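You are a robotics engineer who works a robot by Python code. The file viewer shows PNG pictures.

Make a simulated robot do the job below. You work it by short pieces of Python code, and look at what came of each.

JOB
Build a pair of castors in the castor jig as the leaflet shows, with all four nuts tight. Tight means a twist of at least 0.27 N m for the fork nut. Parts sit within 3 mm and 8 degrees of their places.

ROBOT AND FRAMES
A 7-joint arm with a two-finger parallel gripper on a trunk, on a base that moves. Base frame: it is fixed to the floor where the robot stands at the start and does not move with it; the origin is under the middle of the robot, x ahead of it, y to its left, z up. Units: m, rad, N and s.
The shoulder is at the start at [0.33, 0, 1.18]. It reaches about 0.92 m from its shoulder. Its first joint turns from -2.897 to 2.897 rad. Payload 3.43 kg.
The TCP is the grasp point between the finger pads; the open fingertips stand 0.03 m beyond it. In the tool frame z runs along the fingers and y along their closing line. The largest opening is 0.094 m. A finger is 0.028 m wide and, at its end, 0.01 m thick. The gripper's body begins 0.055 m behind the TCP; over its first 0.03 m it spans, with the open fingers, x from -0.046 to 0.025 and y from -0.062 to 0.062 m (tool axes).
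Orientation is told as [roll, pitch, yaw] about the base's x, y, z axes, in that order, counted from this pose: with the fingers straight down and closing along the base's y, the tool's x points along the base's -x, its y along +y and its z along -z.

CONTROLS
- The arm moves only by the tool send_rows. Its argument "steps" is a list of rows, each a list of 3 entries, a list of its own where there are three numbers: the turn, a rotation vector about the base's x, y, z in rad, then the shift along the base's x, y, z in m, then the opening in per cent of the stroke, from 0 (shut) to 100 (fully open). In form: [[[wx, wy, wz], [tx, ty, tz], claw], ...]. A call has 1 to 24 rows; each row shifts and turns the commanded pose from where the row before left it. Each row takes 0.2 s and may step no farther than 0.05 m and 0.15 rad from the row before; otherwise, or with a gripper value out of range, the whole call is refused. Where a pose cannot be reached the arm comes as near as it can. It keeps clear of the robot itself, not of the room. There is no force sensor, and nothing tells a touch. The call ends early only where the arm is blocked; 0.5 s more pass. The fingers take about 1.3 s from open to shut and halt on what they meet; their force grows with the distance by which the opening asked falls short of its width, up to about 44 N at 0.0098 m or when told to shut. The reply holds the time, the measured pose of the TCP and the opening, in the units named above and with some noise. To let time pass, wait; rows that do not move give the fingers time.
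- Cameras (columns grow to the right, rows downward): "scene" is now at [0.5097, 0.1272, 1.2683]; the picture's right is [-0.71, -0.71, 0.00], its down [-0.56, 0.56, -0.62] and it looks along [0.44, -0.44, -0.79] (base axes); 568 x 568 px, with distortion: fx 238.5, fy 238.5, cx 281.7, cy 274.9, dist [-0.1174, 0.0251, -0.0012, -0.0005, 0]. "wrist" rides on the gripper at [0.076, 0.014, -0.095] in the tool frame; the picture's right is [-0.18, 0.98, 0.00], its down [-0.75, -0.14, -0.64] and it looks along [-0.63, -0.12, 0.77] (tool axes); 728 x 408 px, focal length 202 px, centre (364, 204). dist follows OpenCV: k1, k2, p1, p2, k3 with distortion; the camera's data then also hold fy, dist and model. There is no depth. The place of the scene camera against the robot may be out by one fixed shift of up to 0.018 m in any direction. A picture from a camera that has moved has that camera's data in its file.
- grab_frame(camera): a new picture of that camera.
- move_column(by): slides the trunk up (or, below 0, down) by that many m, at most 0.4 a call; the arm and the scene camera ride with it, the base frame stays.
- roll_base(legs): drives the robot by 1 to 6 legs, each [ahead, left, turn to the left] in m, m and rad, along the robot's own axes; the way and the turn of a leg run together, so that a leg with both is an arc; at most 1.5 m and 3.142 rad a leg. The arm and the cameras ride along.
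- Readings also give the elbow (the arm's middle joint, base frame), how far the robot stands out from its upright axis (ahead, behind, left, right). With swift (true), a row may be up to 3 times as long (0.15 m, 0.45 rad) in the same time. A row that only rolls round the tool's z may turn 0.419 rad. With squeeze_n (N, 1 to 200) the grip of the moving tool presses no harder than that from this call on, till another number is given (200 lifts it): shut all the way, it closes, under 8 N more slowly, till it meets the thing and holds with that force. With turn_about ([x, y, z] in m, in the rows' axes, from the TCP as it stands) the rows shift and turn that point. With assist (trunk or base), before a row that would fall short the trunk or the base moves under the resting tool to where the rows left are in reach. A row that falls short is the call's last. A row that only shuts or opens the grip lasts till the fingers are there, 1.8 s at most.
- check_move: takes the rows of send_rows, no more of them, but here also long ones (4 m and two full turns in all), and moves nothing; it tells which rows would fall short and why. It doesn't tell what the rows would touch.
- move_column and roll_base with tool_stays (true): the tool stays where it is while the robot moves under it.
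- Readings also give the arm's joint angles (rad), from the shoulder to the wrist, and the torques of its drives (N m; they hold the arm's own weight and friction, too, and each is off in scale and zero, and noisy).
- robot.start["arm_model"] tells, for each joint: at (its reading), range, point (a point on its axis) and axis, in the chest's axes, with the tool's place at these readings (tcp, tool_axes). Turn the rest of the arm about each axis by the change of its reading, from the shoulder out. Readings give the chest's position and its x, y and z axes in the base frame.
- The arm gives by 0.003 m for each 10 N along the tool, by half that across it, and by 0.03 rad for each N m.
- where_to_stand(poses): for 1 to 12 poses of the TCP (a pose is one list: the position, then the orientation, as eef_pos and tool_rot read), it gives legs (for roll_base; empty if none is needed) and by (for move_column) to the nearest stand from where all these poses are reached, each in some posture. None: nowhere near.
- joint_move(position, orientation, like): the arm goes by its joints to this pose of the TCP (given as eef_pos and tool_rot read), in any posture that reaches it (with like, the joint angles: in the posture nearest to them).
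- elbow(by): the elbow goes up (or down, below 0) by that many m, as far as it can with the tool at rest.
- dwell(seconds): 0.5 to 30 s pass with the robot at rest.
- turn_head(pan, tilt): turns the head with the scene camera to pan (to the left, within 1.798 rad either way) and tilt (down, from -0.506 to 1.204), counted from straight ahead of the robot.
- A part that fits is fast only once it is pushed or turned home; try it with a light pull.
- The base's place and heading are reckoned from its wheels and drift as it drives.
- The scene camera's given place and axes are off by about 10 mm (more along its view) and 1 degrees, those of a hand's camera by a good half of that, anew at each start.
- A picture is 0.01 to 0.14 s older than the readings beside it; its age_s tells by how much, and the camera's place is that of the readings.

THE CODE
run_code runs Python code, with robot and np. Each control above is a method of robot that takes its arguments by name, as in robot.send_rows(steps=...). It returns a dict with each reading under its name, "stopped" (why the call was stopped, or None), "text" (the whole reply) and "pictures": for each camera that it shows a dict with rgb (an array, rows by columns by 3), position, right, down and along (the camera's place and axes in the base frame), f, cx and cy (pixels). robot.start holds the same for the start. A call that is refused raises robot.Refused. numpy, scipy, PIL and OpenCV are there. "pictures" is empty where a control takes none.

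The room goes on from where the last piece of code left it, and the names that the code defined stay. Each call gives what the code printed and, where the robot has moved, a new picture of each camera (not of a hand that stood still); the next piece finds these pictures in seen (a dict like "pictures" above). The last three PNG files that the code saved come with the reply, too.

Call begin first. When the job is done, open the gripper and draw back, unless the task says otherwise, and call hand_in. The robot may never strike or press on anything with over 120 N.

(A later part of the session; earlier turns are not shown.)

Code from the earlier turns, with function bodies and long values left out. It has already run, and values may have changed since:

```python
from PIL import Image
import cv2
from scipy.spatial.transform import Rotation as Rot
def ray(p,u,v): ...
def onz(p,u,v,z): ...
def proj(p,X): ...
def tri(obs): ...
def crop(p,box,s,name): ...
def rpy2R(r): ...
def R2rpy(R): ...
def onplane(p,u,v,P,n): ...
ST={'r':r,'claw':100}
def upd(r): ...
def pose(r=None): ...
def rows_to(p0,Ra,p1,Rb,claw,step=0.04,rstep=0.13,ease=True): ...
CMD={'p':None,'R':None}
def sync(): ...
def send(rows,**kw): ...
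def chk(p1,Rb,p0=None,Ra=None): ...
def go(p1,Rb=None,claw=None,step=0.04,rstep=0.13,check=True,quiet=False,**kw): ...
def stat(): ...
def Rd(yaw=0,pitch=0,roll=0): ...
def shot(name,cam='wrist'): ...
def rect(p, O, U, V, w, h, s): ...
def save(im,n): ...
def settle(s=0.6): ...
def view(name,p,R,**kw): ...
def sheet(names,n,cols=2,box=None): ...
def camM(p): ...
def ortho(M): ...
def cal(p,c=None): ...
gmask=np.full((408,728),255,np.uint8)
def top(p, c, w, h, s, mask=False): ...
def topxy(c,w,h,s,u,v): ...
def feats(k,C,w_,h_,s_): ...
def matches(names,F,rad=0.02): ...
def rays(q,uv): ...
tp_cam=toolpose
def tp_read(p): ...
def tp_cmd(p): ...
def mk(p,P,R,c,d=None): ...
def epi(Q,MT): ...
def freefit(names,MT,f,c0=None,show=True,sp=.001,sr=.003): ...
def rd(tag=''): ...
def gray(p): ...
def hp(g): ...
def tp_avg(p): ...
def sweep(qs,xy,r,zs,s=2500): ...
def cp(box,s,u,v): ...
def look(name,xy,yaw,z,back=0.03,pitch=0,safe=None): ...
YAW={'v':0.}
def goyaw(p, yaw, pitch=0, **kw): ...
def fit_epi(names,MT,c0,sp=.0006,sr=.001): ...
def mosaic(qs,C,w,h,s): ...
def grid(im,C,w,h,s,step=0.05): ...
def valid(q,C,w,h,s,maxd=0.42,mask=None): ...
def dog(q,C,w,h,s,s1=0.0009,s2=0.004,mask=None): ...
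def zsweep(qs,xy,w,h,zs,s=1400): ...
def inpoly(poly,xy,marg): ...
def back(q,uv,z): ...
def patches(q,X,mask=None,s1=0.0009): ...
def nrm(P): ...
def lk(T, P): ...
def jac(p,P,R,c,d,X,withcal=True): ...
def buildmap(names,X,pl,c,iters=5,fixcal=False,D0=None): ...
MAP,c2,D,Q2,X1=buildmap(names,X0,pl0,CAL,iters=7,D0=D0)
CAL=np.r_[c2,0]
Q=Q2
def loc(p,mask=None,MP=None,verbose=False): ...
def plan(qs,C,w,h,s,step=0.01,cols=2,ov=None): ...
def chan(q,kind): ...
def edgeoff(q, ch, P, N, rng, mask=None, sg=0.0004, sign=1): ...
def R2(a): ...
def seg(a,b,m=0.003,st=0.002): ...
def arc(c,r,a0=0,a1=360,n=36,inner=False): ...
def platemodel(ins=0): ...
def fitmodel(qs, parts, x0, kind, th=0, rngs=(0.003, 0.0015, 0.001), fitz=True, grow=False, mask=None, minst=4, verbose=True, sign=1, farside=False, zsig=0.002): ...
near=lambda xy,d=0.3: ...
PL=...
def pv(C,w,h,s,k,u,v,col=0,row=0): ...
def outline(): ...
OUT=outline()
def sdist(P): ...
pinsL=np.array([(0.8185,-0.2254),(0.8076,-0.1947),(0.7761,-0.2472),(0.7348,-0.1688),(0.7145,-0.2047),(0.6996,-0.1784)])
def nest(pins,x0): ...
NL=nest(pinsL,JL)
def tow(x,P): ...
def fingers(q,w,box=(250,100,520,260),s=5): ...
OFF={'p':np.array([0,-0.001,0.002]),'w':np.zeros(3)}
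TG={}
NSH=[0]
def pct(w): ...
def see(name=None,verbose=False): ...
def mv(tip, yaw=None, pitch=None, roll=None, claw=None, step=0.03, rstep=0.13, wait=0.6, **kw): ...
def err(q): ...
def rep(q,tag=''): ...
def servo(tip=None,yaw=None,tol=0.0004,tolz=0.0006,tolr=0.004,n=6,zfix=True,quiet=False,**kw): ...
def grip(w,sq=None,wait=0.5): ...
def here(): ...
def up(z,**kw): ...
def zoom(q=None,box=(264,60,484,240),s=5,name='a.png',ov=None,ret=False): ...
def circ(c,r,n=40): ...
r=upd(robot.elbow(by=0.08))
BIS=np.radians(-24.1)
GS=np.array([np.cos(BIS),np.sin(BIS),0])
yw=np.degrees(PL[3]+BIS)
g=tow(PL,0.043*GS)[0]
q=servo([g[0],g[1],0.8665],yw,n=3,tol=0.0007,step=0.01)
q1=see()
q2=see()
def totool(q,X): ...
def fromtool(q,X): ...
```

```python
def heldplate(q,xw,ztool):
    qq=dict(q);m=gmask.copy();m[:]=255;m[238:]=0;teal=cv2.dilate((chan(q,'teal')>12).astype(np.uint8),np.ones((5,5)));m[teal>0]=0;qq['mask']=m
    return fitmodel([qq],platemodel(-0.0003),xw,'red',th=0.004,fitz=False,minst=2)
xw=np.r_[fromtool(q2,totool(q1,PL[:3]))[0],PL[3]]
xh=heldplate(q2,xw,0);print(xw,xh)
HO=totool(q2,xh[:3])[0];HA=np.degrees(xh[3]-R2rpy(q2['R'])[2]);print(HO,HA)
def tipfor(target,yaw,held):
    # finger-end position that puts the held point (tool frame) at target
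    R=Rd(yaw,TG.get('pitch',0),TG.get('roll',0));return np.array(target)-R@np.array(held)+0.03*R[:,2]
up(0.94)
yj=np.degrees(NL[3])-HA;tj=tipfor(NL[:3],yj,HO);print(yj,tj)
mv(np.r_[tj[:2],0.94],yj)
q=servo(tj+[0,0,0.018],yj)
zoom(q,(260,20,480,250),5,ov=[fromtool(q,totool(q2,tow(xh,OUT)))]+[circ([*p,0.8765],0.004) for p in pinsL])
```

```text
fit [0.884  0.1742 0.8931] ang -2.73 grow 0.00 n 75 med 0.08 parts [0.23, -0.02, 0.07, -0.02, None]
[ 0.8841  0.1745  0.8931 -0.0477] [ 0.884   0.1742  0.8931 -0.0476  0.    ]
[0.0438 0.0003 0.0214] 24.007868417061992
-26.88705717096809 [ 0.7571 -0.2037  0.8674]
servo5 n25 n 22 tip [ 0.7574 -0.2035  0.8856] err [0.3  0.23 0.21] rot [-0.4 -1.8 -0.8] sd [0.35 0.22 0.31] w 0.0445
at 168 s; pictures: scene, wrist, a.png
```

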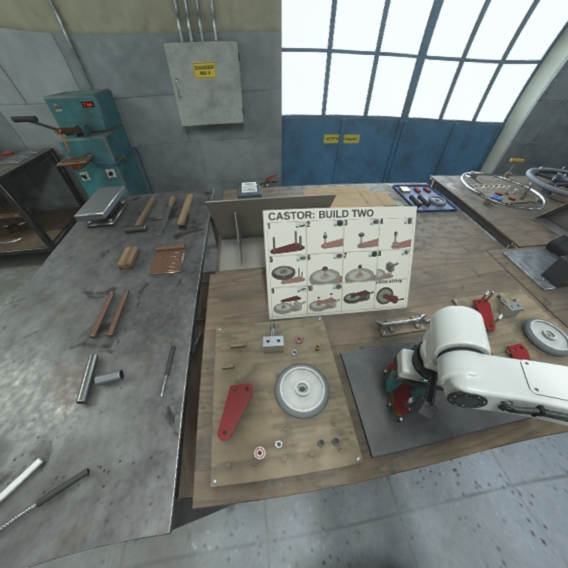

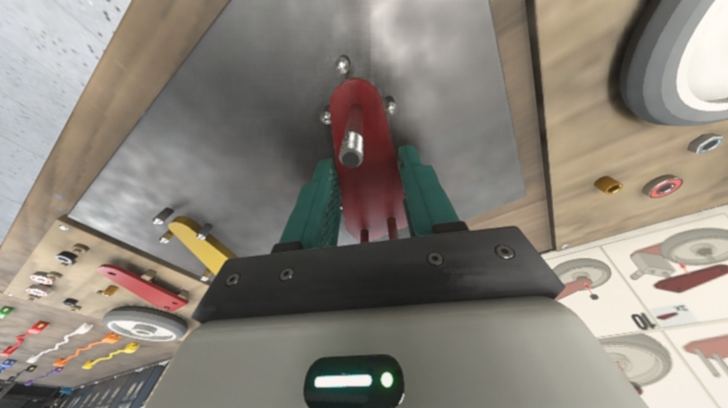

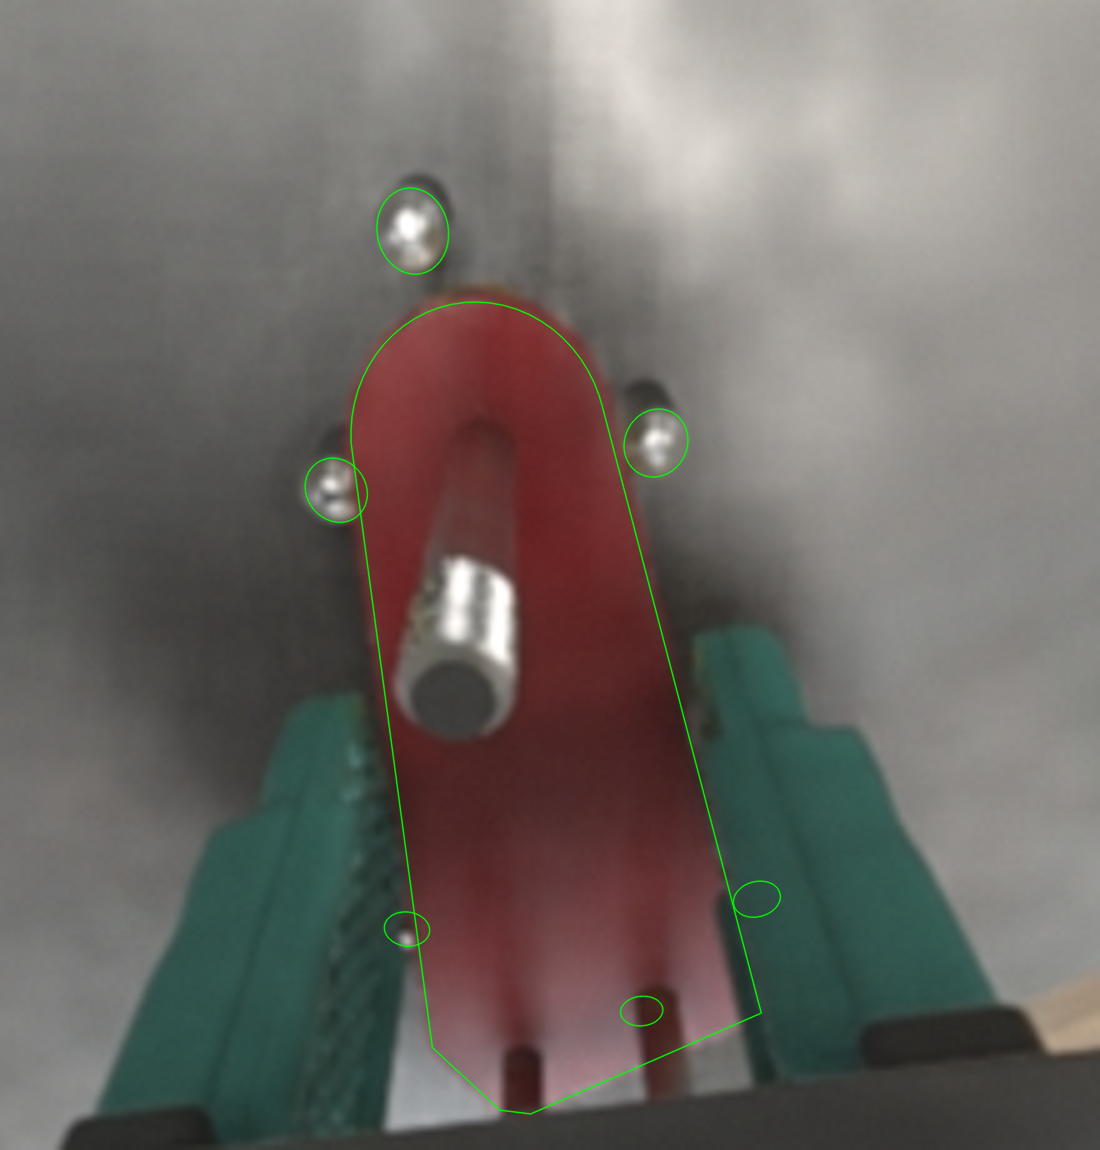

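```python
q=servo(tj+[0,0,0.009],yj,n=4,step=0.005)
mv(tj+[0,0,0.004],step=0.003);qa=see();rep(qa)
mv(tj+[0,0,-0.0003],step=0.002);qb=see();rep(qb);print(ST['r']['joint torques'])
save(np.hstack([zoom(k,(290,40,440,250),5,ov=[fromtool(k,totool(q2,tow(xh,OUT)))]+[circ([*p,0.8765],0.004) for p in pinsL],ret=True) for k in (qa,qb)]),'a.png')
```

```text
servo1 n27 n 20 tip [ 0.7573 -0.2039  0.8762] err [ 0.17 -0.18 -0.19] rot [-1.9 -0.7 -0. ] sd [0.36 0.23 0.3 ] w 0.0445
 n28 n 17 tip [ 0.7566 -0.2041  0.8714] err [-0.5  -0.37  0.03] rot [-1.3 -1.2 -0.1] sd [0.39 0.24 0.31] w 0.0445
 n29 n 15 tip [ 0.7567 -0.2041  0.8685] err [-0.37 -0.33  1.35] rot [-1.3 -0.6 -0.5] sd [0.41 0.25 0.33] w 0.0445
[1.97, 13.6, 8.62, 4.61, -1.16, -0.44, -0.21]
at 174 s; pictures: scene, wrist, a.png
```

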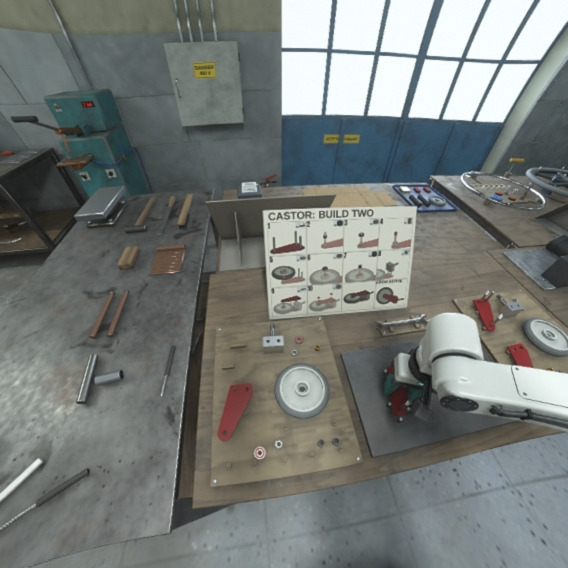

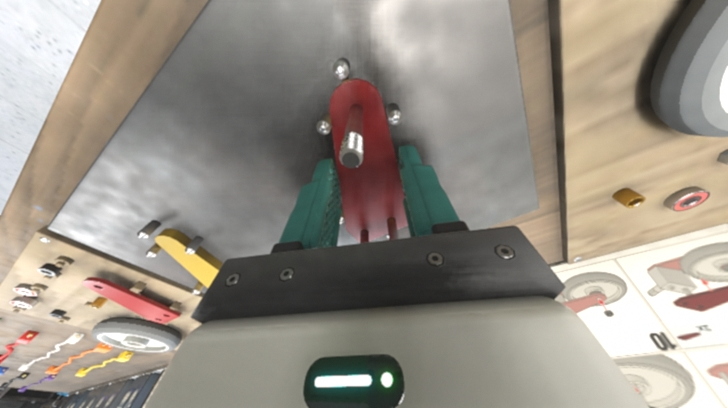

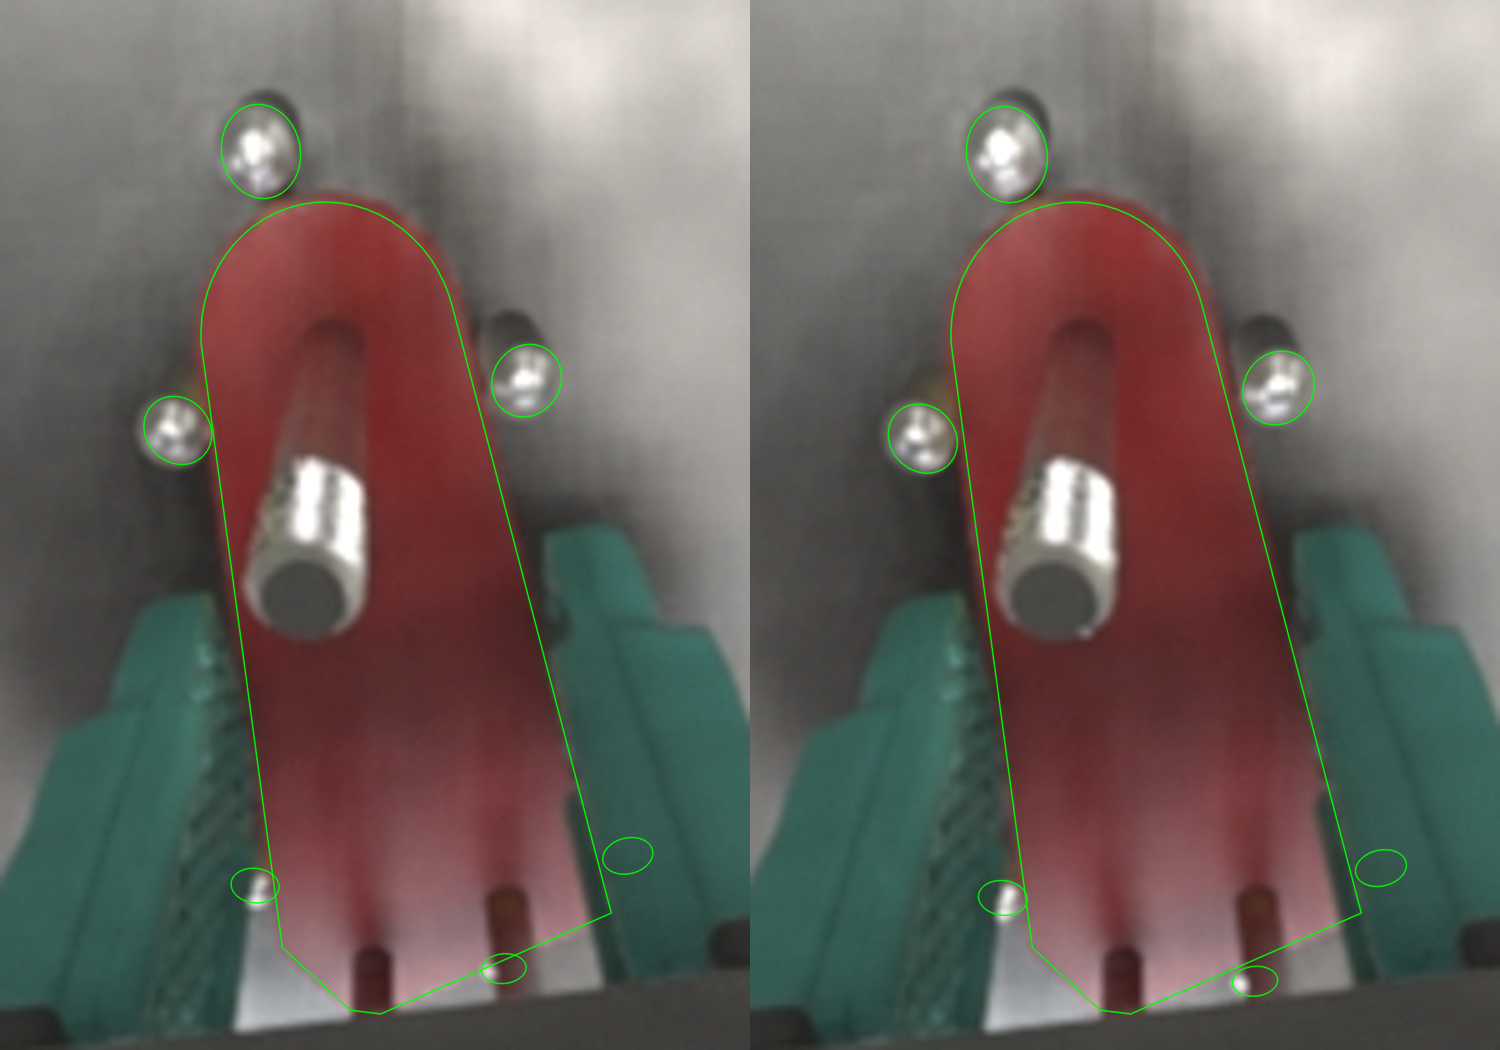

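```python
grip(0.066)
up(0.95,step=0.02)
grip(0.094)
def lookat(xy,yaw,ztip,back=0.02,name=None):
    R=Rd(yaw);mv(np.r_[np.array(xy)[:2]-back*R[:2,0],ztip],yaw,wait=0.9);return see(name)
qs=[lookat((0.76,-0.205),y,0.95) for y in (-30,60,150)]
for k in qs: rep(k)
P1=fitmodel(qs,platemodel(-0.0003),NL,'red',th=0.004);print(NL)
sheet([k['name'] for k in qs],'a.png',box=(150,0,580,240))
```

```text
grip 0.0656
grip 0.0943
 n30 n 43 tip [ 0.7768 -0.2155  0.9505] err [ 34.11 -20.48   0.52] rot [    1.3     0.3 -3138.7] sd [0.25 0.18 0.31] w 0.0943
 n31 n 24 tip [ 0.7692 -0.1876  0.9502] err [26.54  7.44  0.18] rot [    2.6     2.  -1570.6] sd [0.27 0.29 0.38] w 0.0943
 n32 n 30 tip [ 0.7414 -0.196   0.9502] err [-1.28 -0.97  0.18] rot [ 1.5  3.7 -3. ] sd [0.19 0.24 0.3 ] w 0.0943
fit [ 0.7181 -0.1839  0.878 ] ang -3.28 grow -0.00 n 363 med 0.18 parts [-0.0, 0.11, 0.0, -0.04, 0.08]
[ 0.7182 -0.1837  0.876  -0.0503]
at 188 s; pictures: scene, wrist, a.png
```

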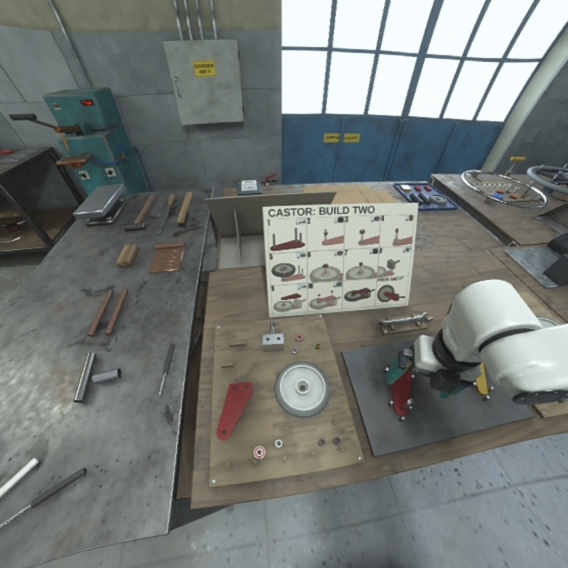

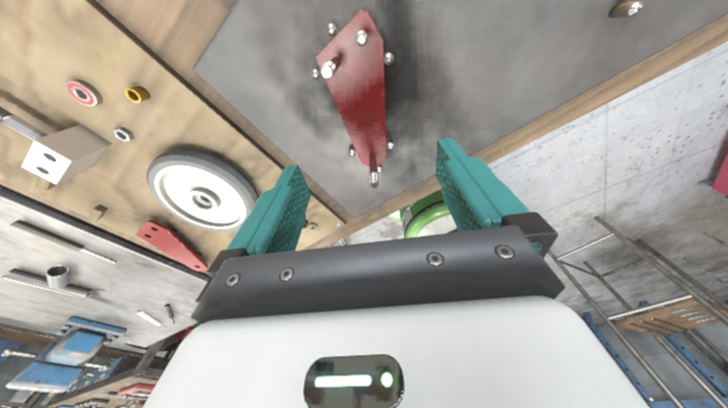

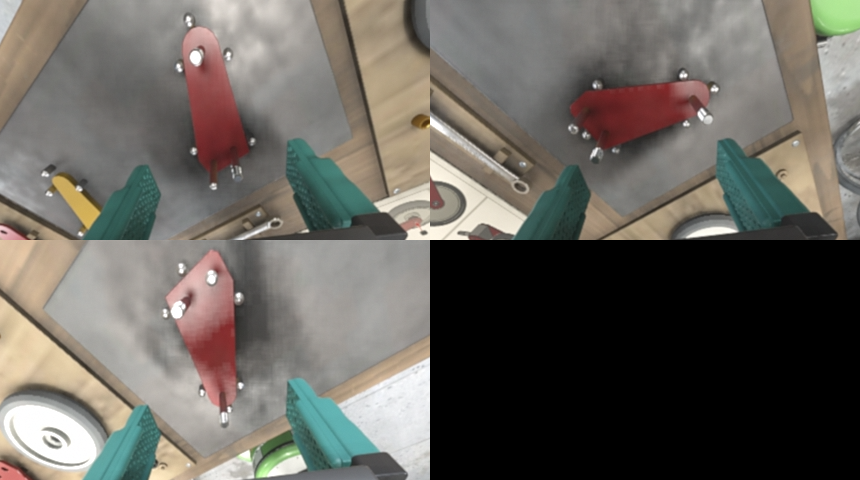

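```python
STUD=np.array([(0,0,0.0565),(0.0847,-0.0254,0.0565),(0.0847,-0.0516,0.0474)])
ims=[]
for k in qs:
    ov=[circ(tow(P1,s)[0],0.004) for s in STUD]+[circ(tow(P1,s*[1,1,0])[0],0.0035) for s in STUD]
    uv=proj(k,tow(P1,[0.045,-0.02,0.02]))[0].astype(int);u0=uv[0]-85;v0=max(uv[1]-95,0)
    ims.append(zoom(k,(u0,v0,u0+170,v0+190),4,ov=ov,ret=True))
save(np.hstack(ims),'a.png')
# side faces in grazing views
def vline(x,P,zs): return [tow(x,P+[0,0,z]) for z in zs]
k=Q['s1'];print(k['position'])
k=qs[2];ims=[zoom(k,(120,200,240,290),8,ret=True)]
k=Q['n25'];ims.append(zoom(k,(90,230,210,320),8,ret=True))
save(np.hstack(ims),'b.png')
```

```text
[ 0.6986 -0.0159  1.0597]
at 188 s; pictures: b.png
```

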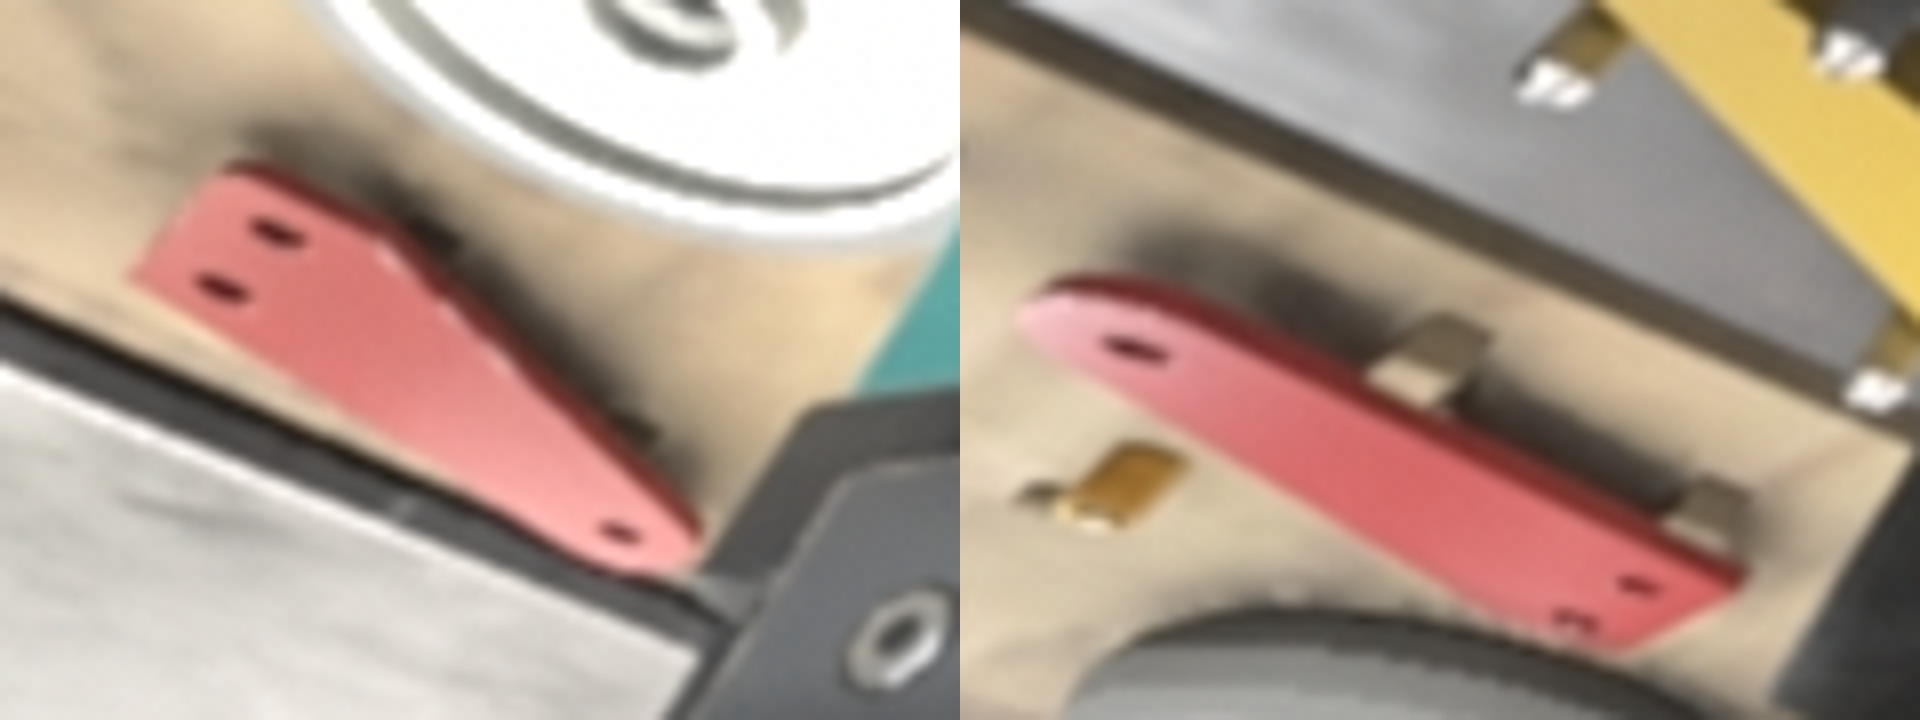

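View /workdir/runs/start0/a.png

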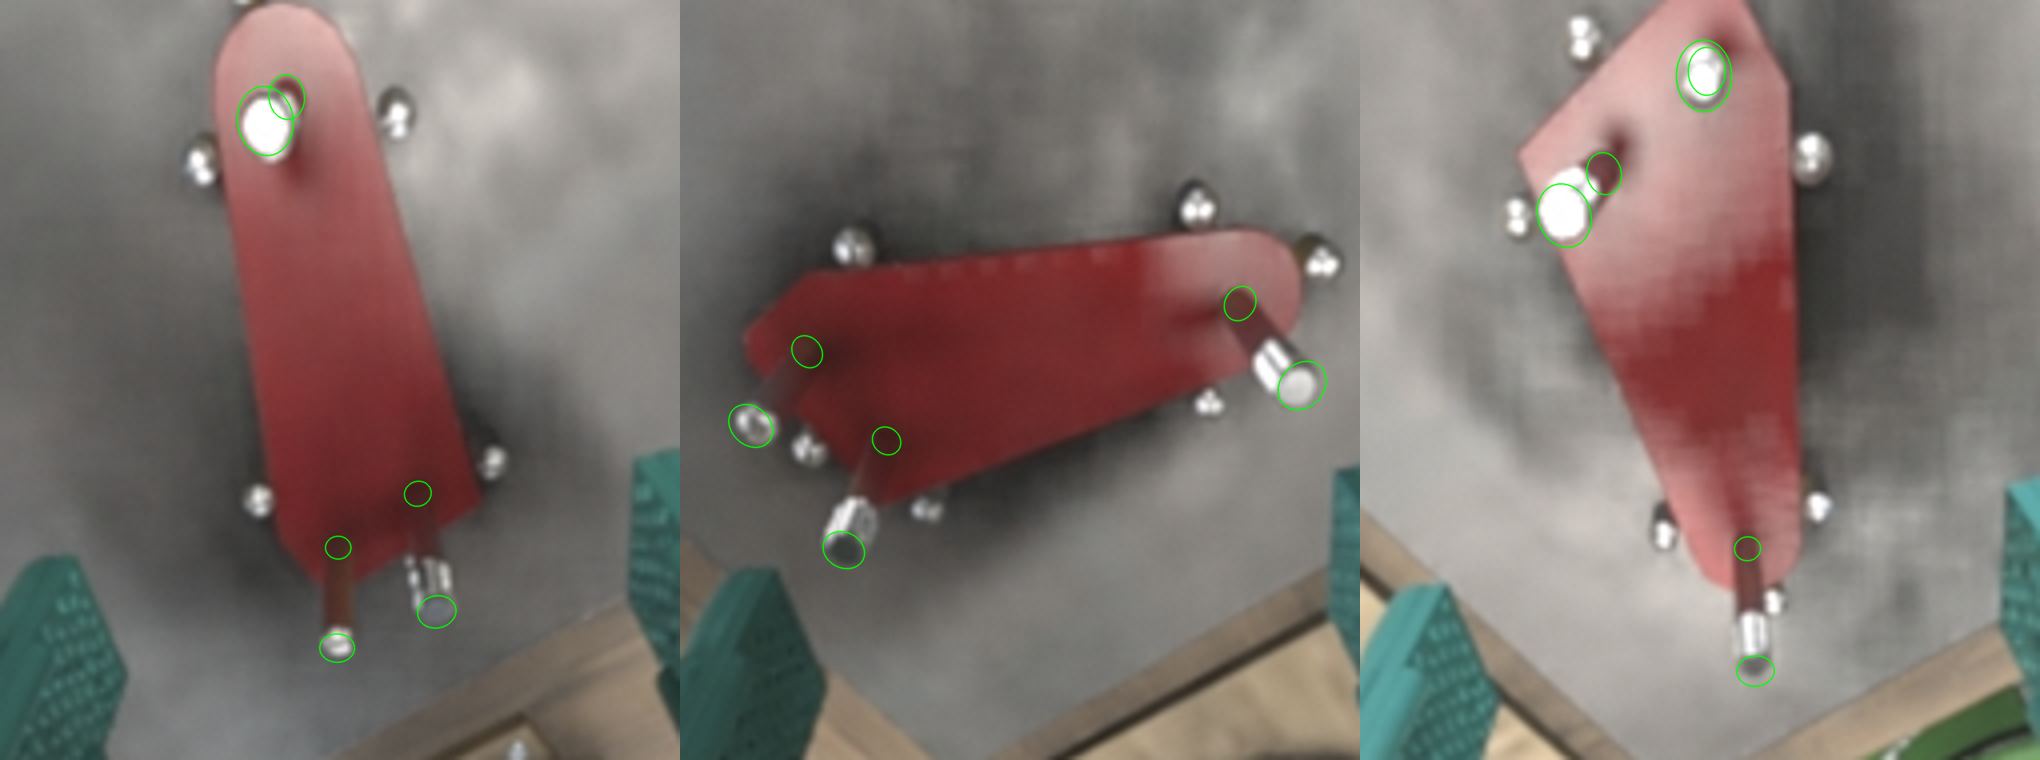

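```python
up(0.97)
yv=62;dirv=np.array([np.cos(np.radians(yv)),np.sin(np.radians(yv)),0])
tgt=np.array([0.745,-0.205,0.0])
mv(tgt-0.055*dirv+[0,0,0.97],yv)
Rt=Rd(yv,-50);print(chk(tgt-0.055*dirv+[0,0,0.90]-0.03*Rt[:,2],Rt))
mv(here(),yv,pitch=-50);stat();print(ST['r']['elbow'])
mv(np.r_[here()[:2],0.90],step=0.02,wait=0.9);stat();print(ST['r']['elbow'])
q=see(verbose=True);print(q['position'])
zoom(q,(260,60,480,220),6)
```

```text
every row is in reach
t 195.1 p [ 0.7071 -0.2752  0.9896] err mm [-2.1 -2.5  2.4] rpy [-0.004, -0.873, 1.083] rerr [-0.002 -0.002  0.003] w 0.0943 q [1.977, 1.367, -2.005, 2.173, 1.97, -0.834, -1.203]
[0.3149, -0.4277, 1.2532]
t 197.3 p [ 0.7061 -0.2747  0.9193] err mm [-3.1 -2.   2.1] rpy [-0.002, -0.875, 1.082] rerr [-0.    -0.002  0.004] w 0.0943 q [1.957, 1.244, -2.098, 2.032, 1.906, -0.826, -1.306]
[0.3259, -0.4166, 1.2109]
loc n 0 tcp [ 0.706  -0.2741  0.9196] rpy [ -0.09 -50.15  61.98] d [0. 0. 0. 0. 0. 0.] sd [0.6 0.6 0.6]
[ 0.6389 -0.3764  0.9246]
at 197 s; pictures: scene, wrist, a.png
```

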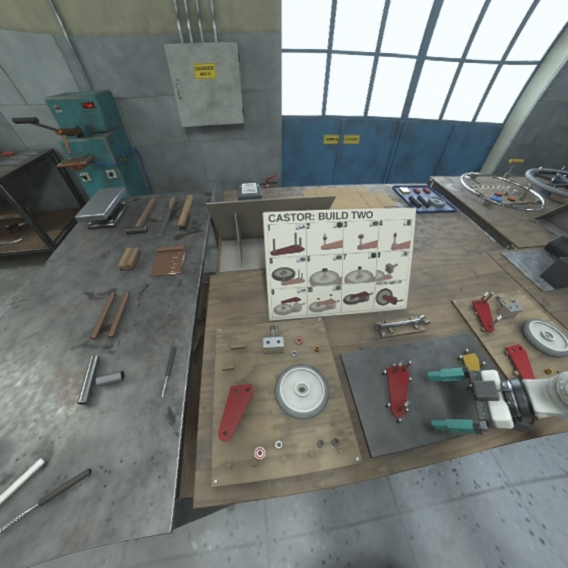

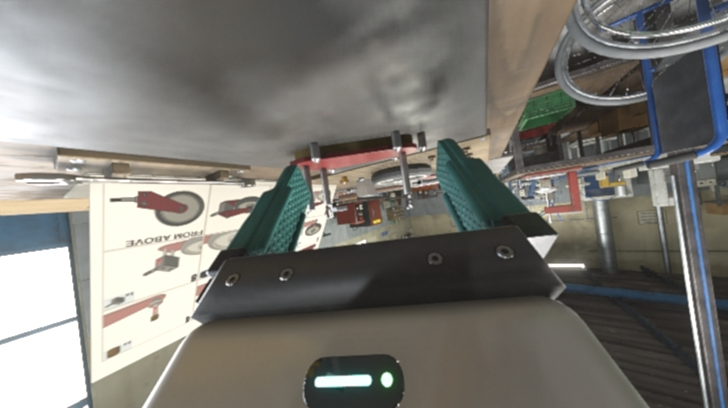

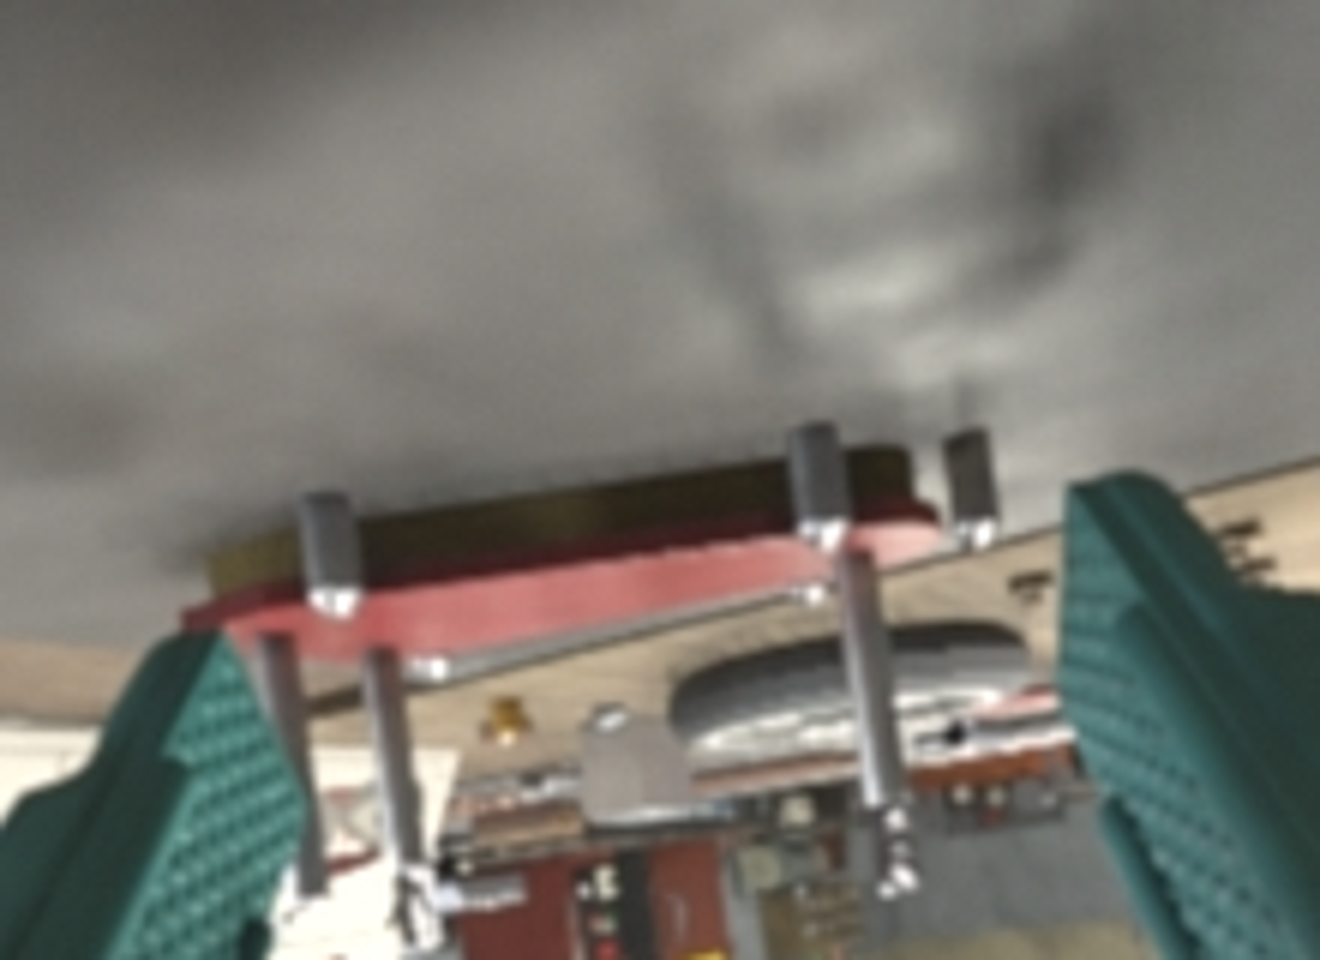

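```python
def elev(q,P,w=0.06,h=0.08,s=10000,U=None,step=0.005):
    P=np.array(P,float)
    if U is None:
        d=P-q['position'];U=np.array([d[1],-d[0],0]);U/=np.linalg.norm(U)
    im=rect(q,P,U,[0,0,-1],w,h,s).copy()
    for z in np.arange(np.ceil((P[2]-h/2)/0.001)*0.001,P[2]+h/2,0.001):
        v=int(round((P[2]-z+h/2)*s));big=round(z*1000)%5==0
        cv2.line(im,(0,v),(16 if big else 7,v),(0,255,255),1)
        if big:
            cv2.putText(im,'%.3f'%z,(18,v+4),0,0.4,(0,255,255),1)
            for u in range(70,im.shape[1],25): im[min(v,im.shape[0]-1),u:u+3]=(0,255,255)
    return im
a,b=tow(P1,[(-0.0079,-0.0118,0),(0.073,-0.0633,0)]);U=(a-b)/np.linalg.norm(a-b)
save(elev(q,(a+b)/2+[0,0,0.02],0.15,0.09,9000,U),'a.png')
```

```text
at 197 s; pictures: a.png
```

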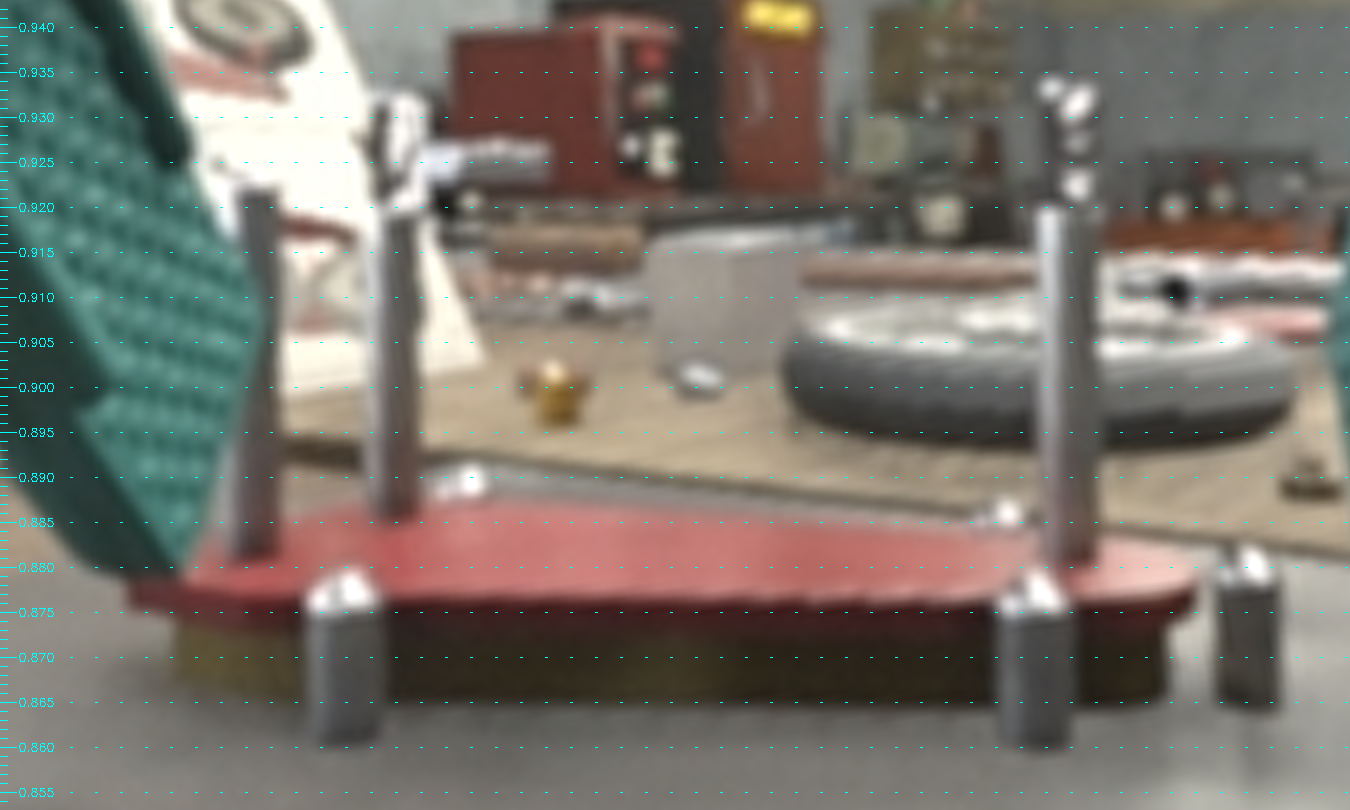

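```python
up(0.98);mv(here(),pitch=0)
mv([0.72,-0.02,0.97],0)
qs=[]
for y in (0,-60,90,170):
    R=Rd(y);mv(np.r_[np.array([0.698,-0.012])-0.025*R[:2,0],0.90],y,wait=0.9);qs.append(see());rep(qs[-1])
print(ST['r']['elbow'],ST['r']['joint angles'])
save(plan(qs,[0.70,-0.01,0.868],0.09,0.08,7000,step=0.01),'a.png')
sheet([k['name'] for k in qs],'b.png',box=(0,0,728,240))
```

```text
Traceback (most recent call last):
  File "code39", line 3, in <module>
    mv([0.72,-0.02,0.97],0)
    ~~^^^^^^^^^^^^^^^^^^^^^
  File "code30", line 13, in mv
    r=go(p0+(p1-p0)*i/n,Rot.from_rotvec(-OFF['w']).as_matrix()@Rd(y,pitch,roll),claw=claw,step=step,rstep=rstep,quiet=True,**kw);YAW['v']=y
  File "code6", line 30, in go
    raise Exception('not in reach: '+t)
Exception: not in reach: would fall short: row 3, 4 (row 3: joint 3, 4 at its end (1 is at the shoulder); short by 0.057 m and 0.279 rad; another posture of the arm reaches the last pose; with assist the robot looks for a place from which the rows are in reach)
at 201 s; pictures: scene, wrist
```

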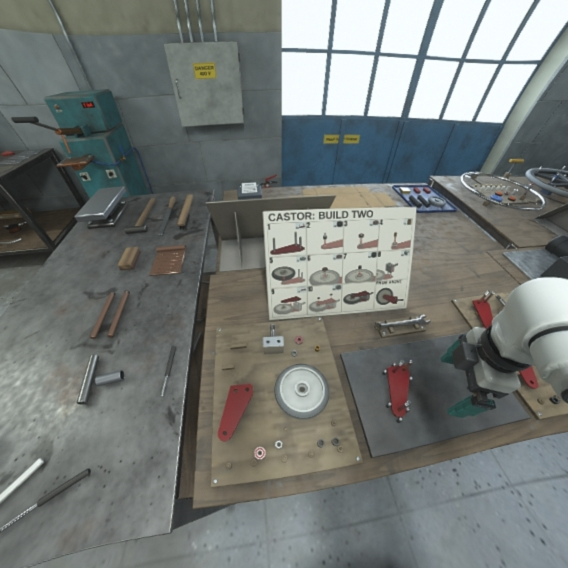

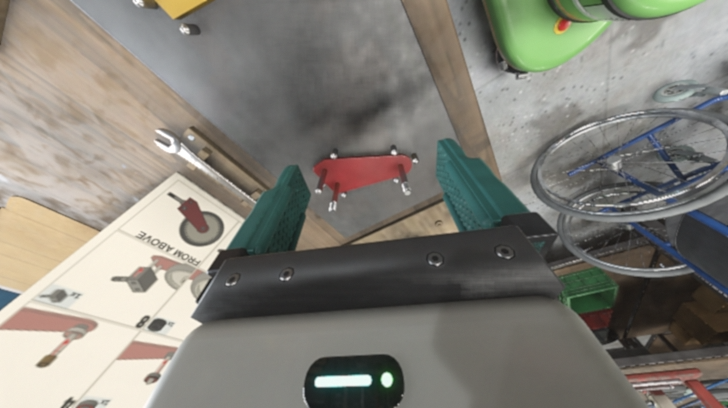

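```python
FT=np.zeros(4) # map = R2(FT[3]) @ (reading - FC) + FC + FT[:3]
FC=np.array([0.8,-0.2,0.])
def tomap(P,R,ft=None):
    ft=FT if ft is None else ft
    return R2(ft[3])@(P-FC)+FC+ft[:3],R2(ft[3])@R
def tp_avg(p):
    P1,R1=tp_cam(p);P2,R2_=tp_read(p)
    return tomap((P1+P2)/2,ortho(R1+R2_),p.get('ft',np.zeros(4)))
_shot=shot
def shot(name,cam='wrist'):
    p=_shot(name,cam);p['ft']=FT.copy();return p
def frommap(P,R): return R2(-FT[3])@(P-FC-FT[:3])+FC,R2(-FT[3])@R
def mv(tip,yaw=None,pitch=None,roll=None,claw=None,step=0.03,rstep=0.13,wait=0.6,**kw):
    yaw=YAW['v'] if yaw is None else yaw;pitch=TG.get('pitch',0) if pitch is None else pitch;roll=TG.get('roll',0) if roll is None else roll
    tip=np.array(tip,float);y0=YAW['v'];n=max(1,int(np.ceil(abs(yaw-y0)/120)));p0=CMD['p'].copy()
    Rt=Rd(yaw,pitch,roll);p1=frommap(tip-0.03*Rt[:,2]-OFF['p'],Rt)[0]
    for i in range(1,n+1):
        y=y0+(yaw-y0)*i/n
        r=go(p0+(p1-p0)*i/n,R2(-FT[3])@Rot.from_rotvec(-OFF['w']).as_matrix()@Rd(y,pitch,roll),claw=claw,step=step,rstep=rstep,quiet=True,**kw);YAW['v']=y
        if r['stopped']: raise Exception('stopped: '+str(r['stopped']))
    TG.update(tip=tip,R=Rt,pitch=pitch,roll=roll)
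    if wait: settle(wait)
def resync():
    settle(0.8);sync();OFF['p']=np.zeros(3);OFF['w']=np.zeros(3)
    P,R=tomap(CMD['p'],CMD['R']);TG['tip']=P+0.03*R[:,2]
r=upd(robot.roll_base(legs=[[-0.075,-0.02,0]]));print(r['robot x, y, heading'],r['chest position'])
r=upd(robot.move_column(by=1.37-r['chest position'][2]));resync();stat()
mv([0.76,-0.1,0.99],30);mv([0.76,0.0,0.97],0,wait=1)
p=shot('r0')
def coarse(p,rng=0.012,st=0.002,angs=(0,)):
    P,R=tp_avg(p);best=[]
    for a in angs:
      for dx in np.arange(-rng,rng+1e-9,st):
        for dy in np.arange(-rng,rng+1e-9,st):
            idx,Pp=patches(mk(p,P,R,CAL,np.array([dx,dy,0,0,0,a])),MAP['X'][::2]);best.append((np.maximum((MAP['T'][::2][idx]*Pp).sum((1,2)),0).__pow__(2).mean(),dx,dy,a))
    best.sort(reverse=True);return best[:3]
print(coarse(p))
```

```text
[0.0226, -0.0996, 0.006] [0.3536, -0.1016, 1.3443]
t 204.5 p [ 0.6457 -0.2745  1.0356] err mm [0. 0. 0.] rpy [0.004, -0.003, 1.079] rerr [0. 0. 0.] w 0.0943 q [1.508, 1.705, -2.154, 2.473, 1.176, -1.108, -0.061]
[(np.float32(0.7618718), np.float64(0.0), np.float64(0.0), 0), (np.float32(0.70937556), np.float64(0.0), np.float64(-0.002), 0), (np.float32(0.57707787), np.float64(0.0), np.float64(0.002), 0)]
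at 210 s; pictures: scene, wrist
```

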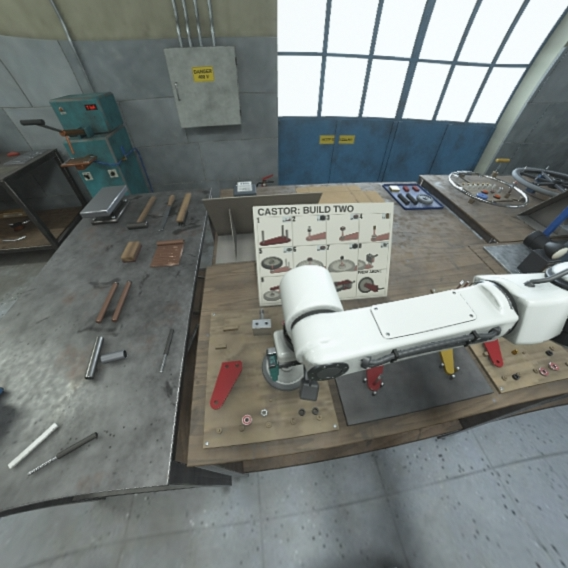

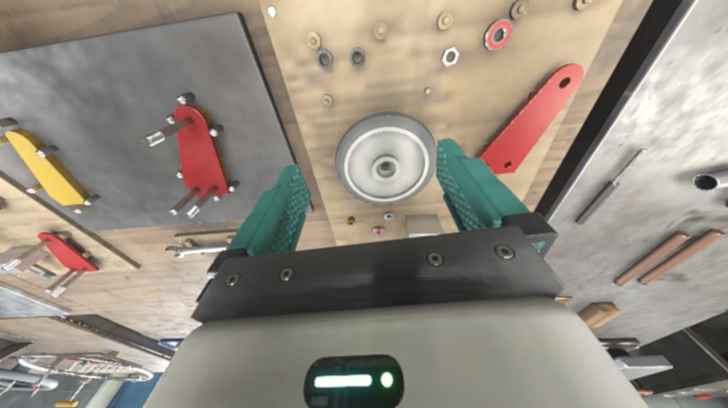

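```python
qs=[see()];rep(qs[0])
for y in (0,-60,90,170):
    R=Rd(y);mv(np.r_[np.array([0.698,-0.012])-0.025*R[:2,0],0.905],y,wait=0.9);qs.append(see());rep(qs[-1])
print(ST['r']['elbow'],ST['r']['joint angles'])
print(np.array([k['d'] for k in qs])*1e3)
qs=qs[1:]
save(plan(qs,[0.70,-0.01,0.868],0.09,0.08,7000,step=0.01),'a.png')
sheet([k['name'] for k in qs],'b.png',box=(0,0,728,240))
```

```text
n34 n 85 tip [0.7579 0.     0.9693] err [-2.13  0.01 -0.69] rot [-3.4 -0.7  0.5] sd [0.1  0.14 0.14] w 0.0943
 n35 n 49 tip [ 0.7218 -0.0125  0.9043] err [-1.2  -0.45 -0.67] rot [-4.  -0.5  0.3] sd [0.1  0.13 0.16] w 0.0943
 n36 n 35 tip [ 0.7085 -0.0342  0.9046] err [-2.03 -0.57 -0.42] rot [-6.6  5.7 -2.1] sd [0.11 0.19 0.18] w 0.0943
 n37 n 54 tip [0.6951 0.0125 0.905 ] err [-2.95 -0.48  0.02] rot [ 1.3 -4.7 -1.4] sd [0.1  0.14 0.17] w 0.0943
 n38 n 52 tip [ 0.6712 -0.0076  0.9043] err [-2.22  0.05 -0.7 ] rot [2.7 2.9 0.7] sd [0.1  0.14 0.15] w 0.0943
[0.6682, -0.298, 1.325] [0.63, 1.515, -2.388, 2.311, 0.911, -1.042, -1.08]
[[-0.3166 -0.3647  0.9215 -0.1335 -0.1703 -0.3272]
 [-0.3199  0.2658  0.5311  0.1598 -0.0078 -0.0479]
 [ 0.2217  0.056  -0.0634  0.0222  0.004  -0.2351]
 [-0.4474 -0.5525 -0.5235 -0.0172  0.4502 -0.3282]
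 [-0.6047  0.1675 -0.3887  0.0142  0.0204  0.2614]]
at 225 s; pictures: scene, wrist, a.png, b.png
```

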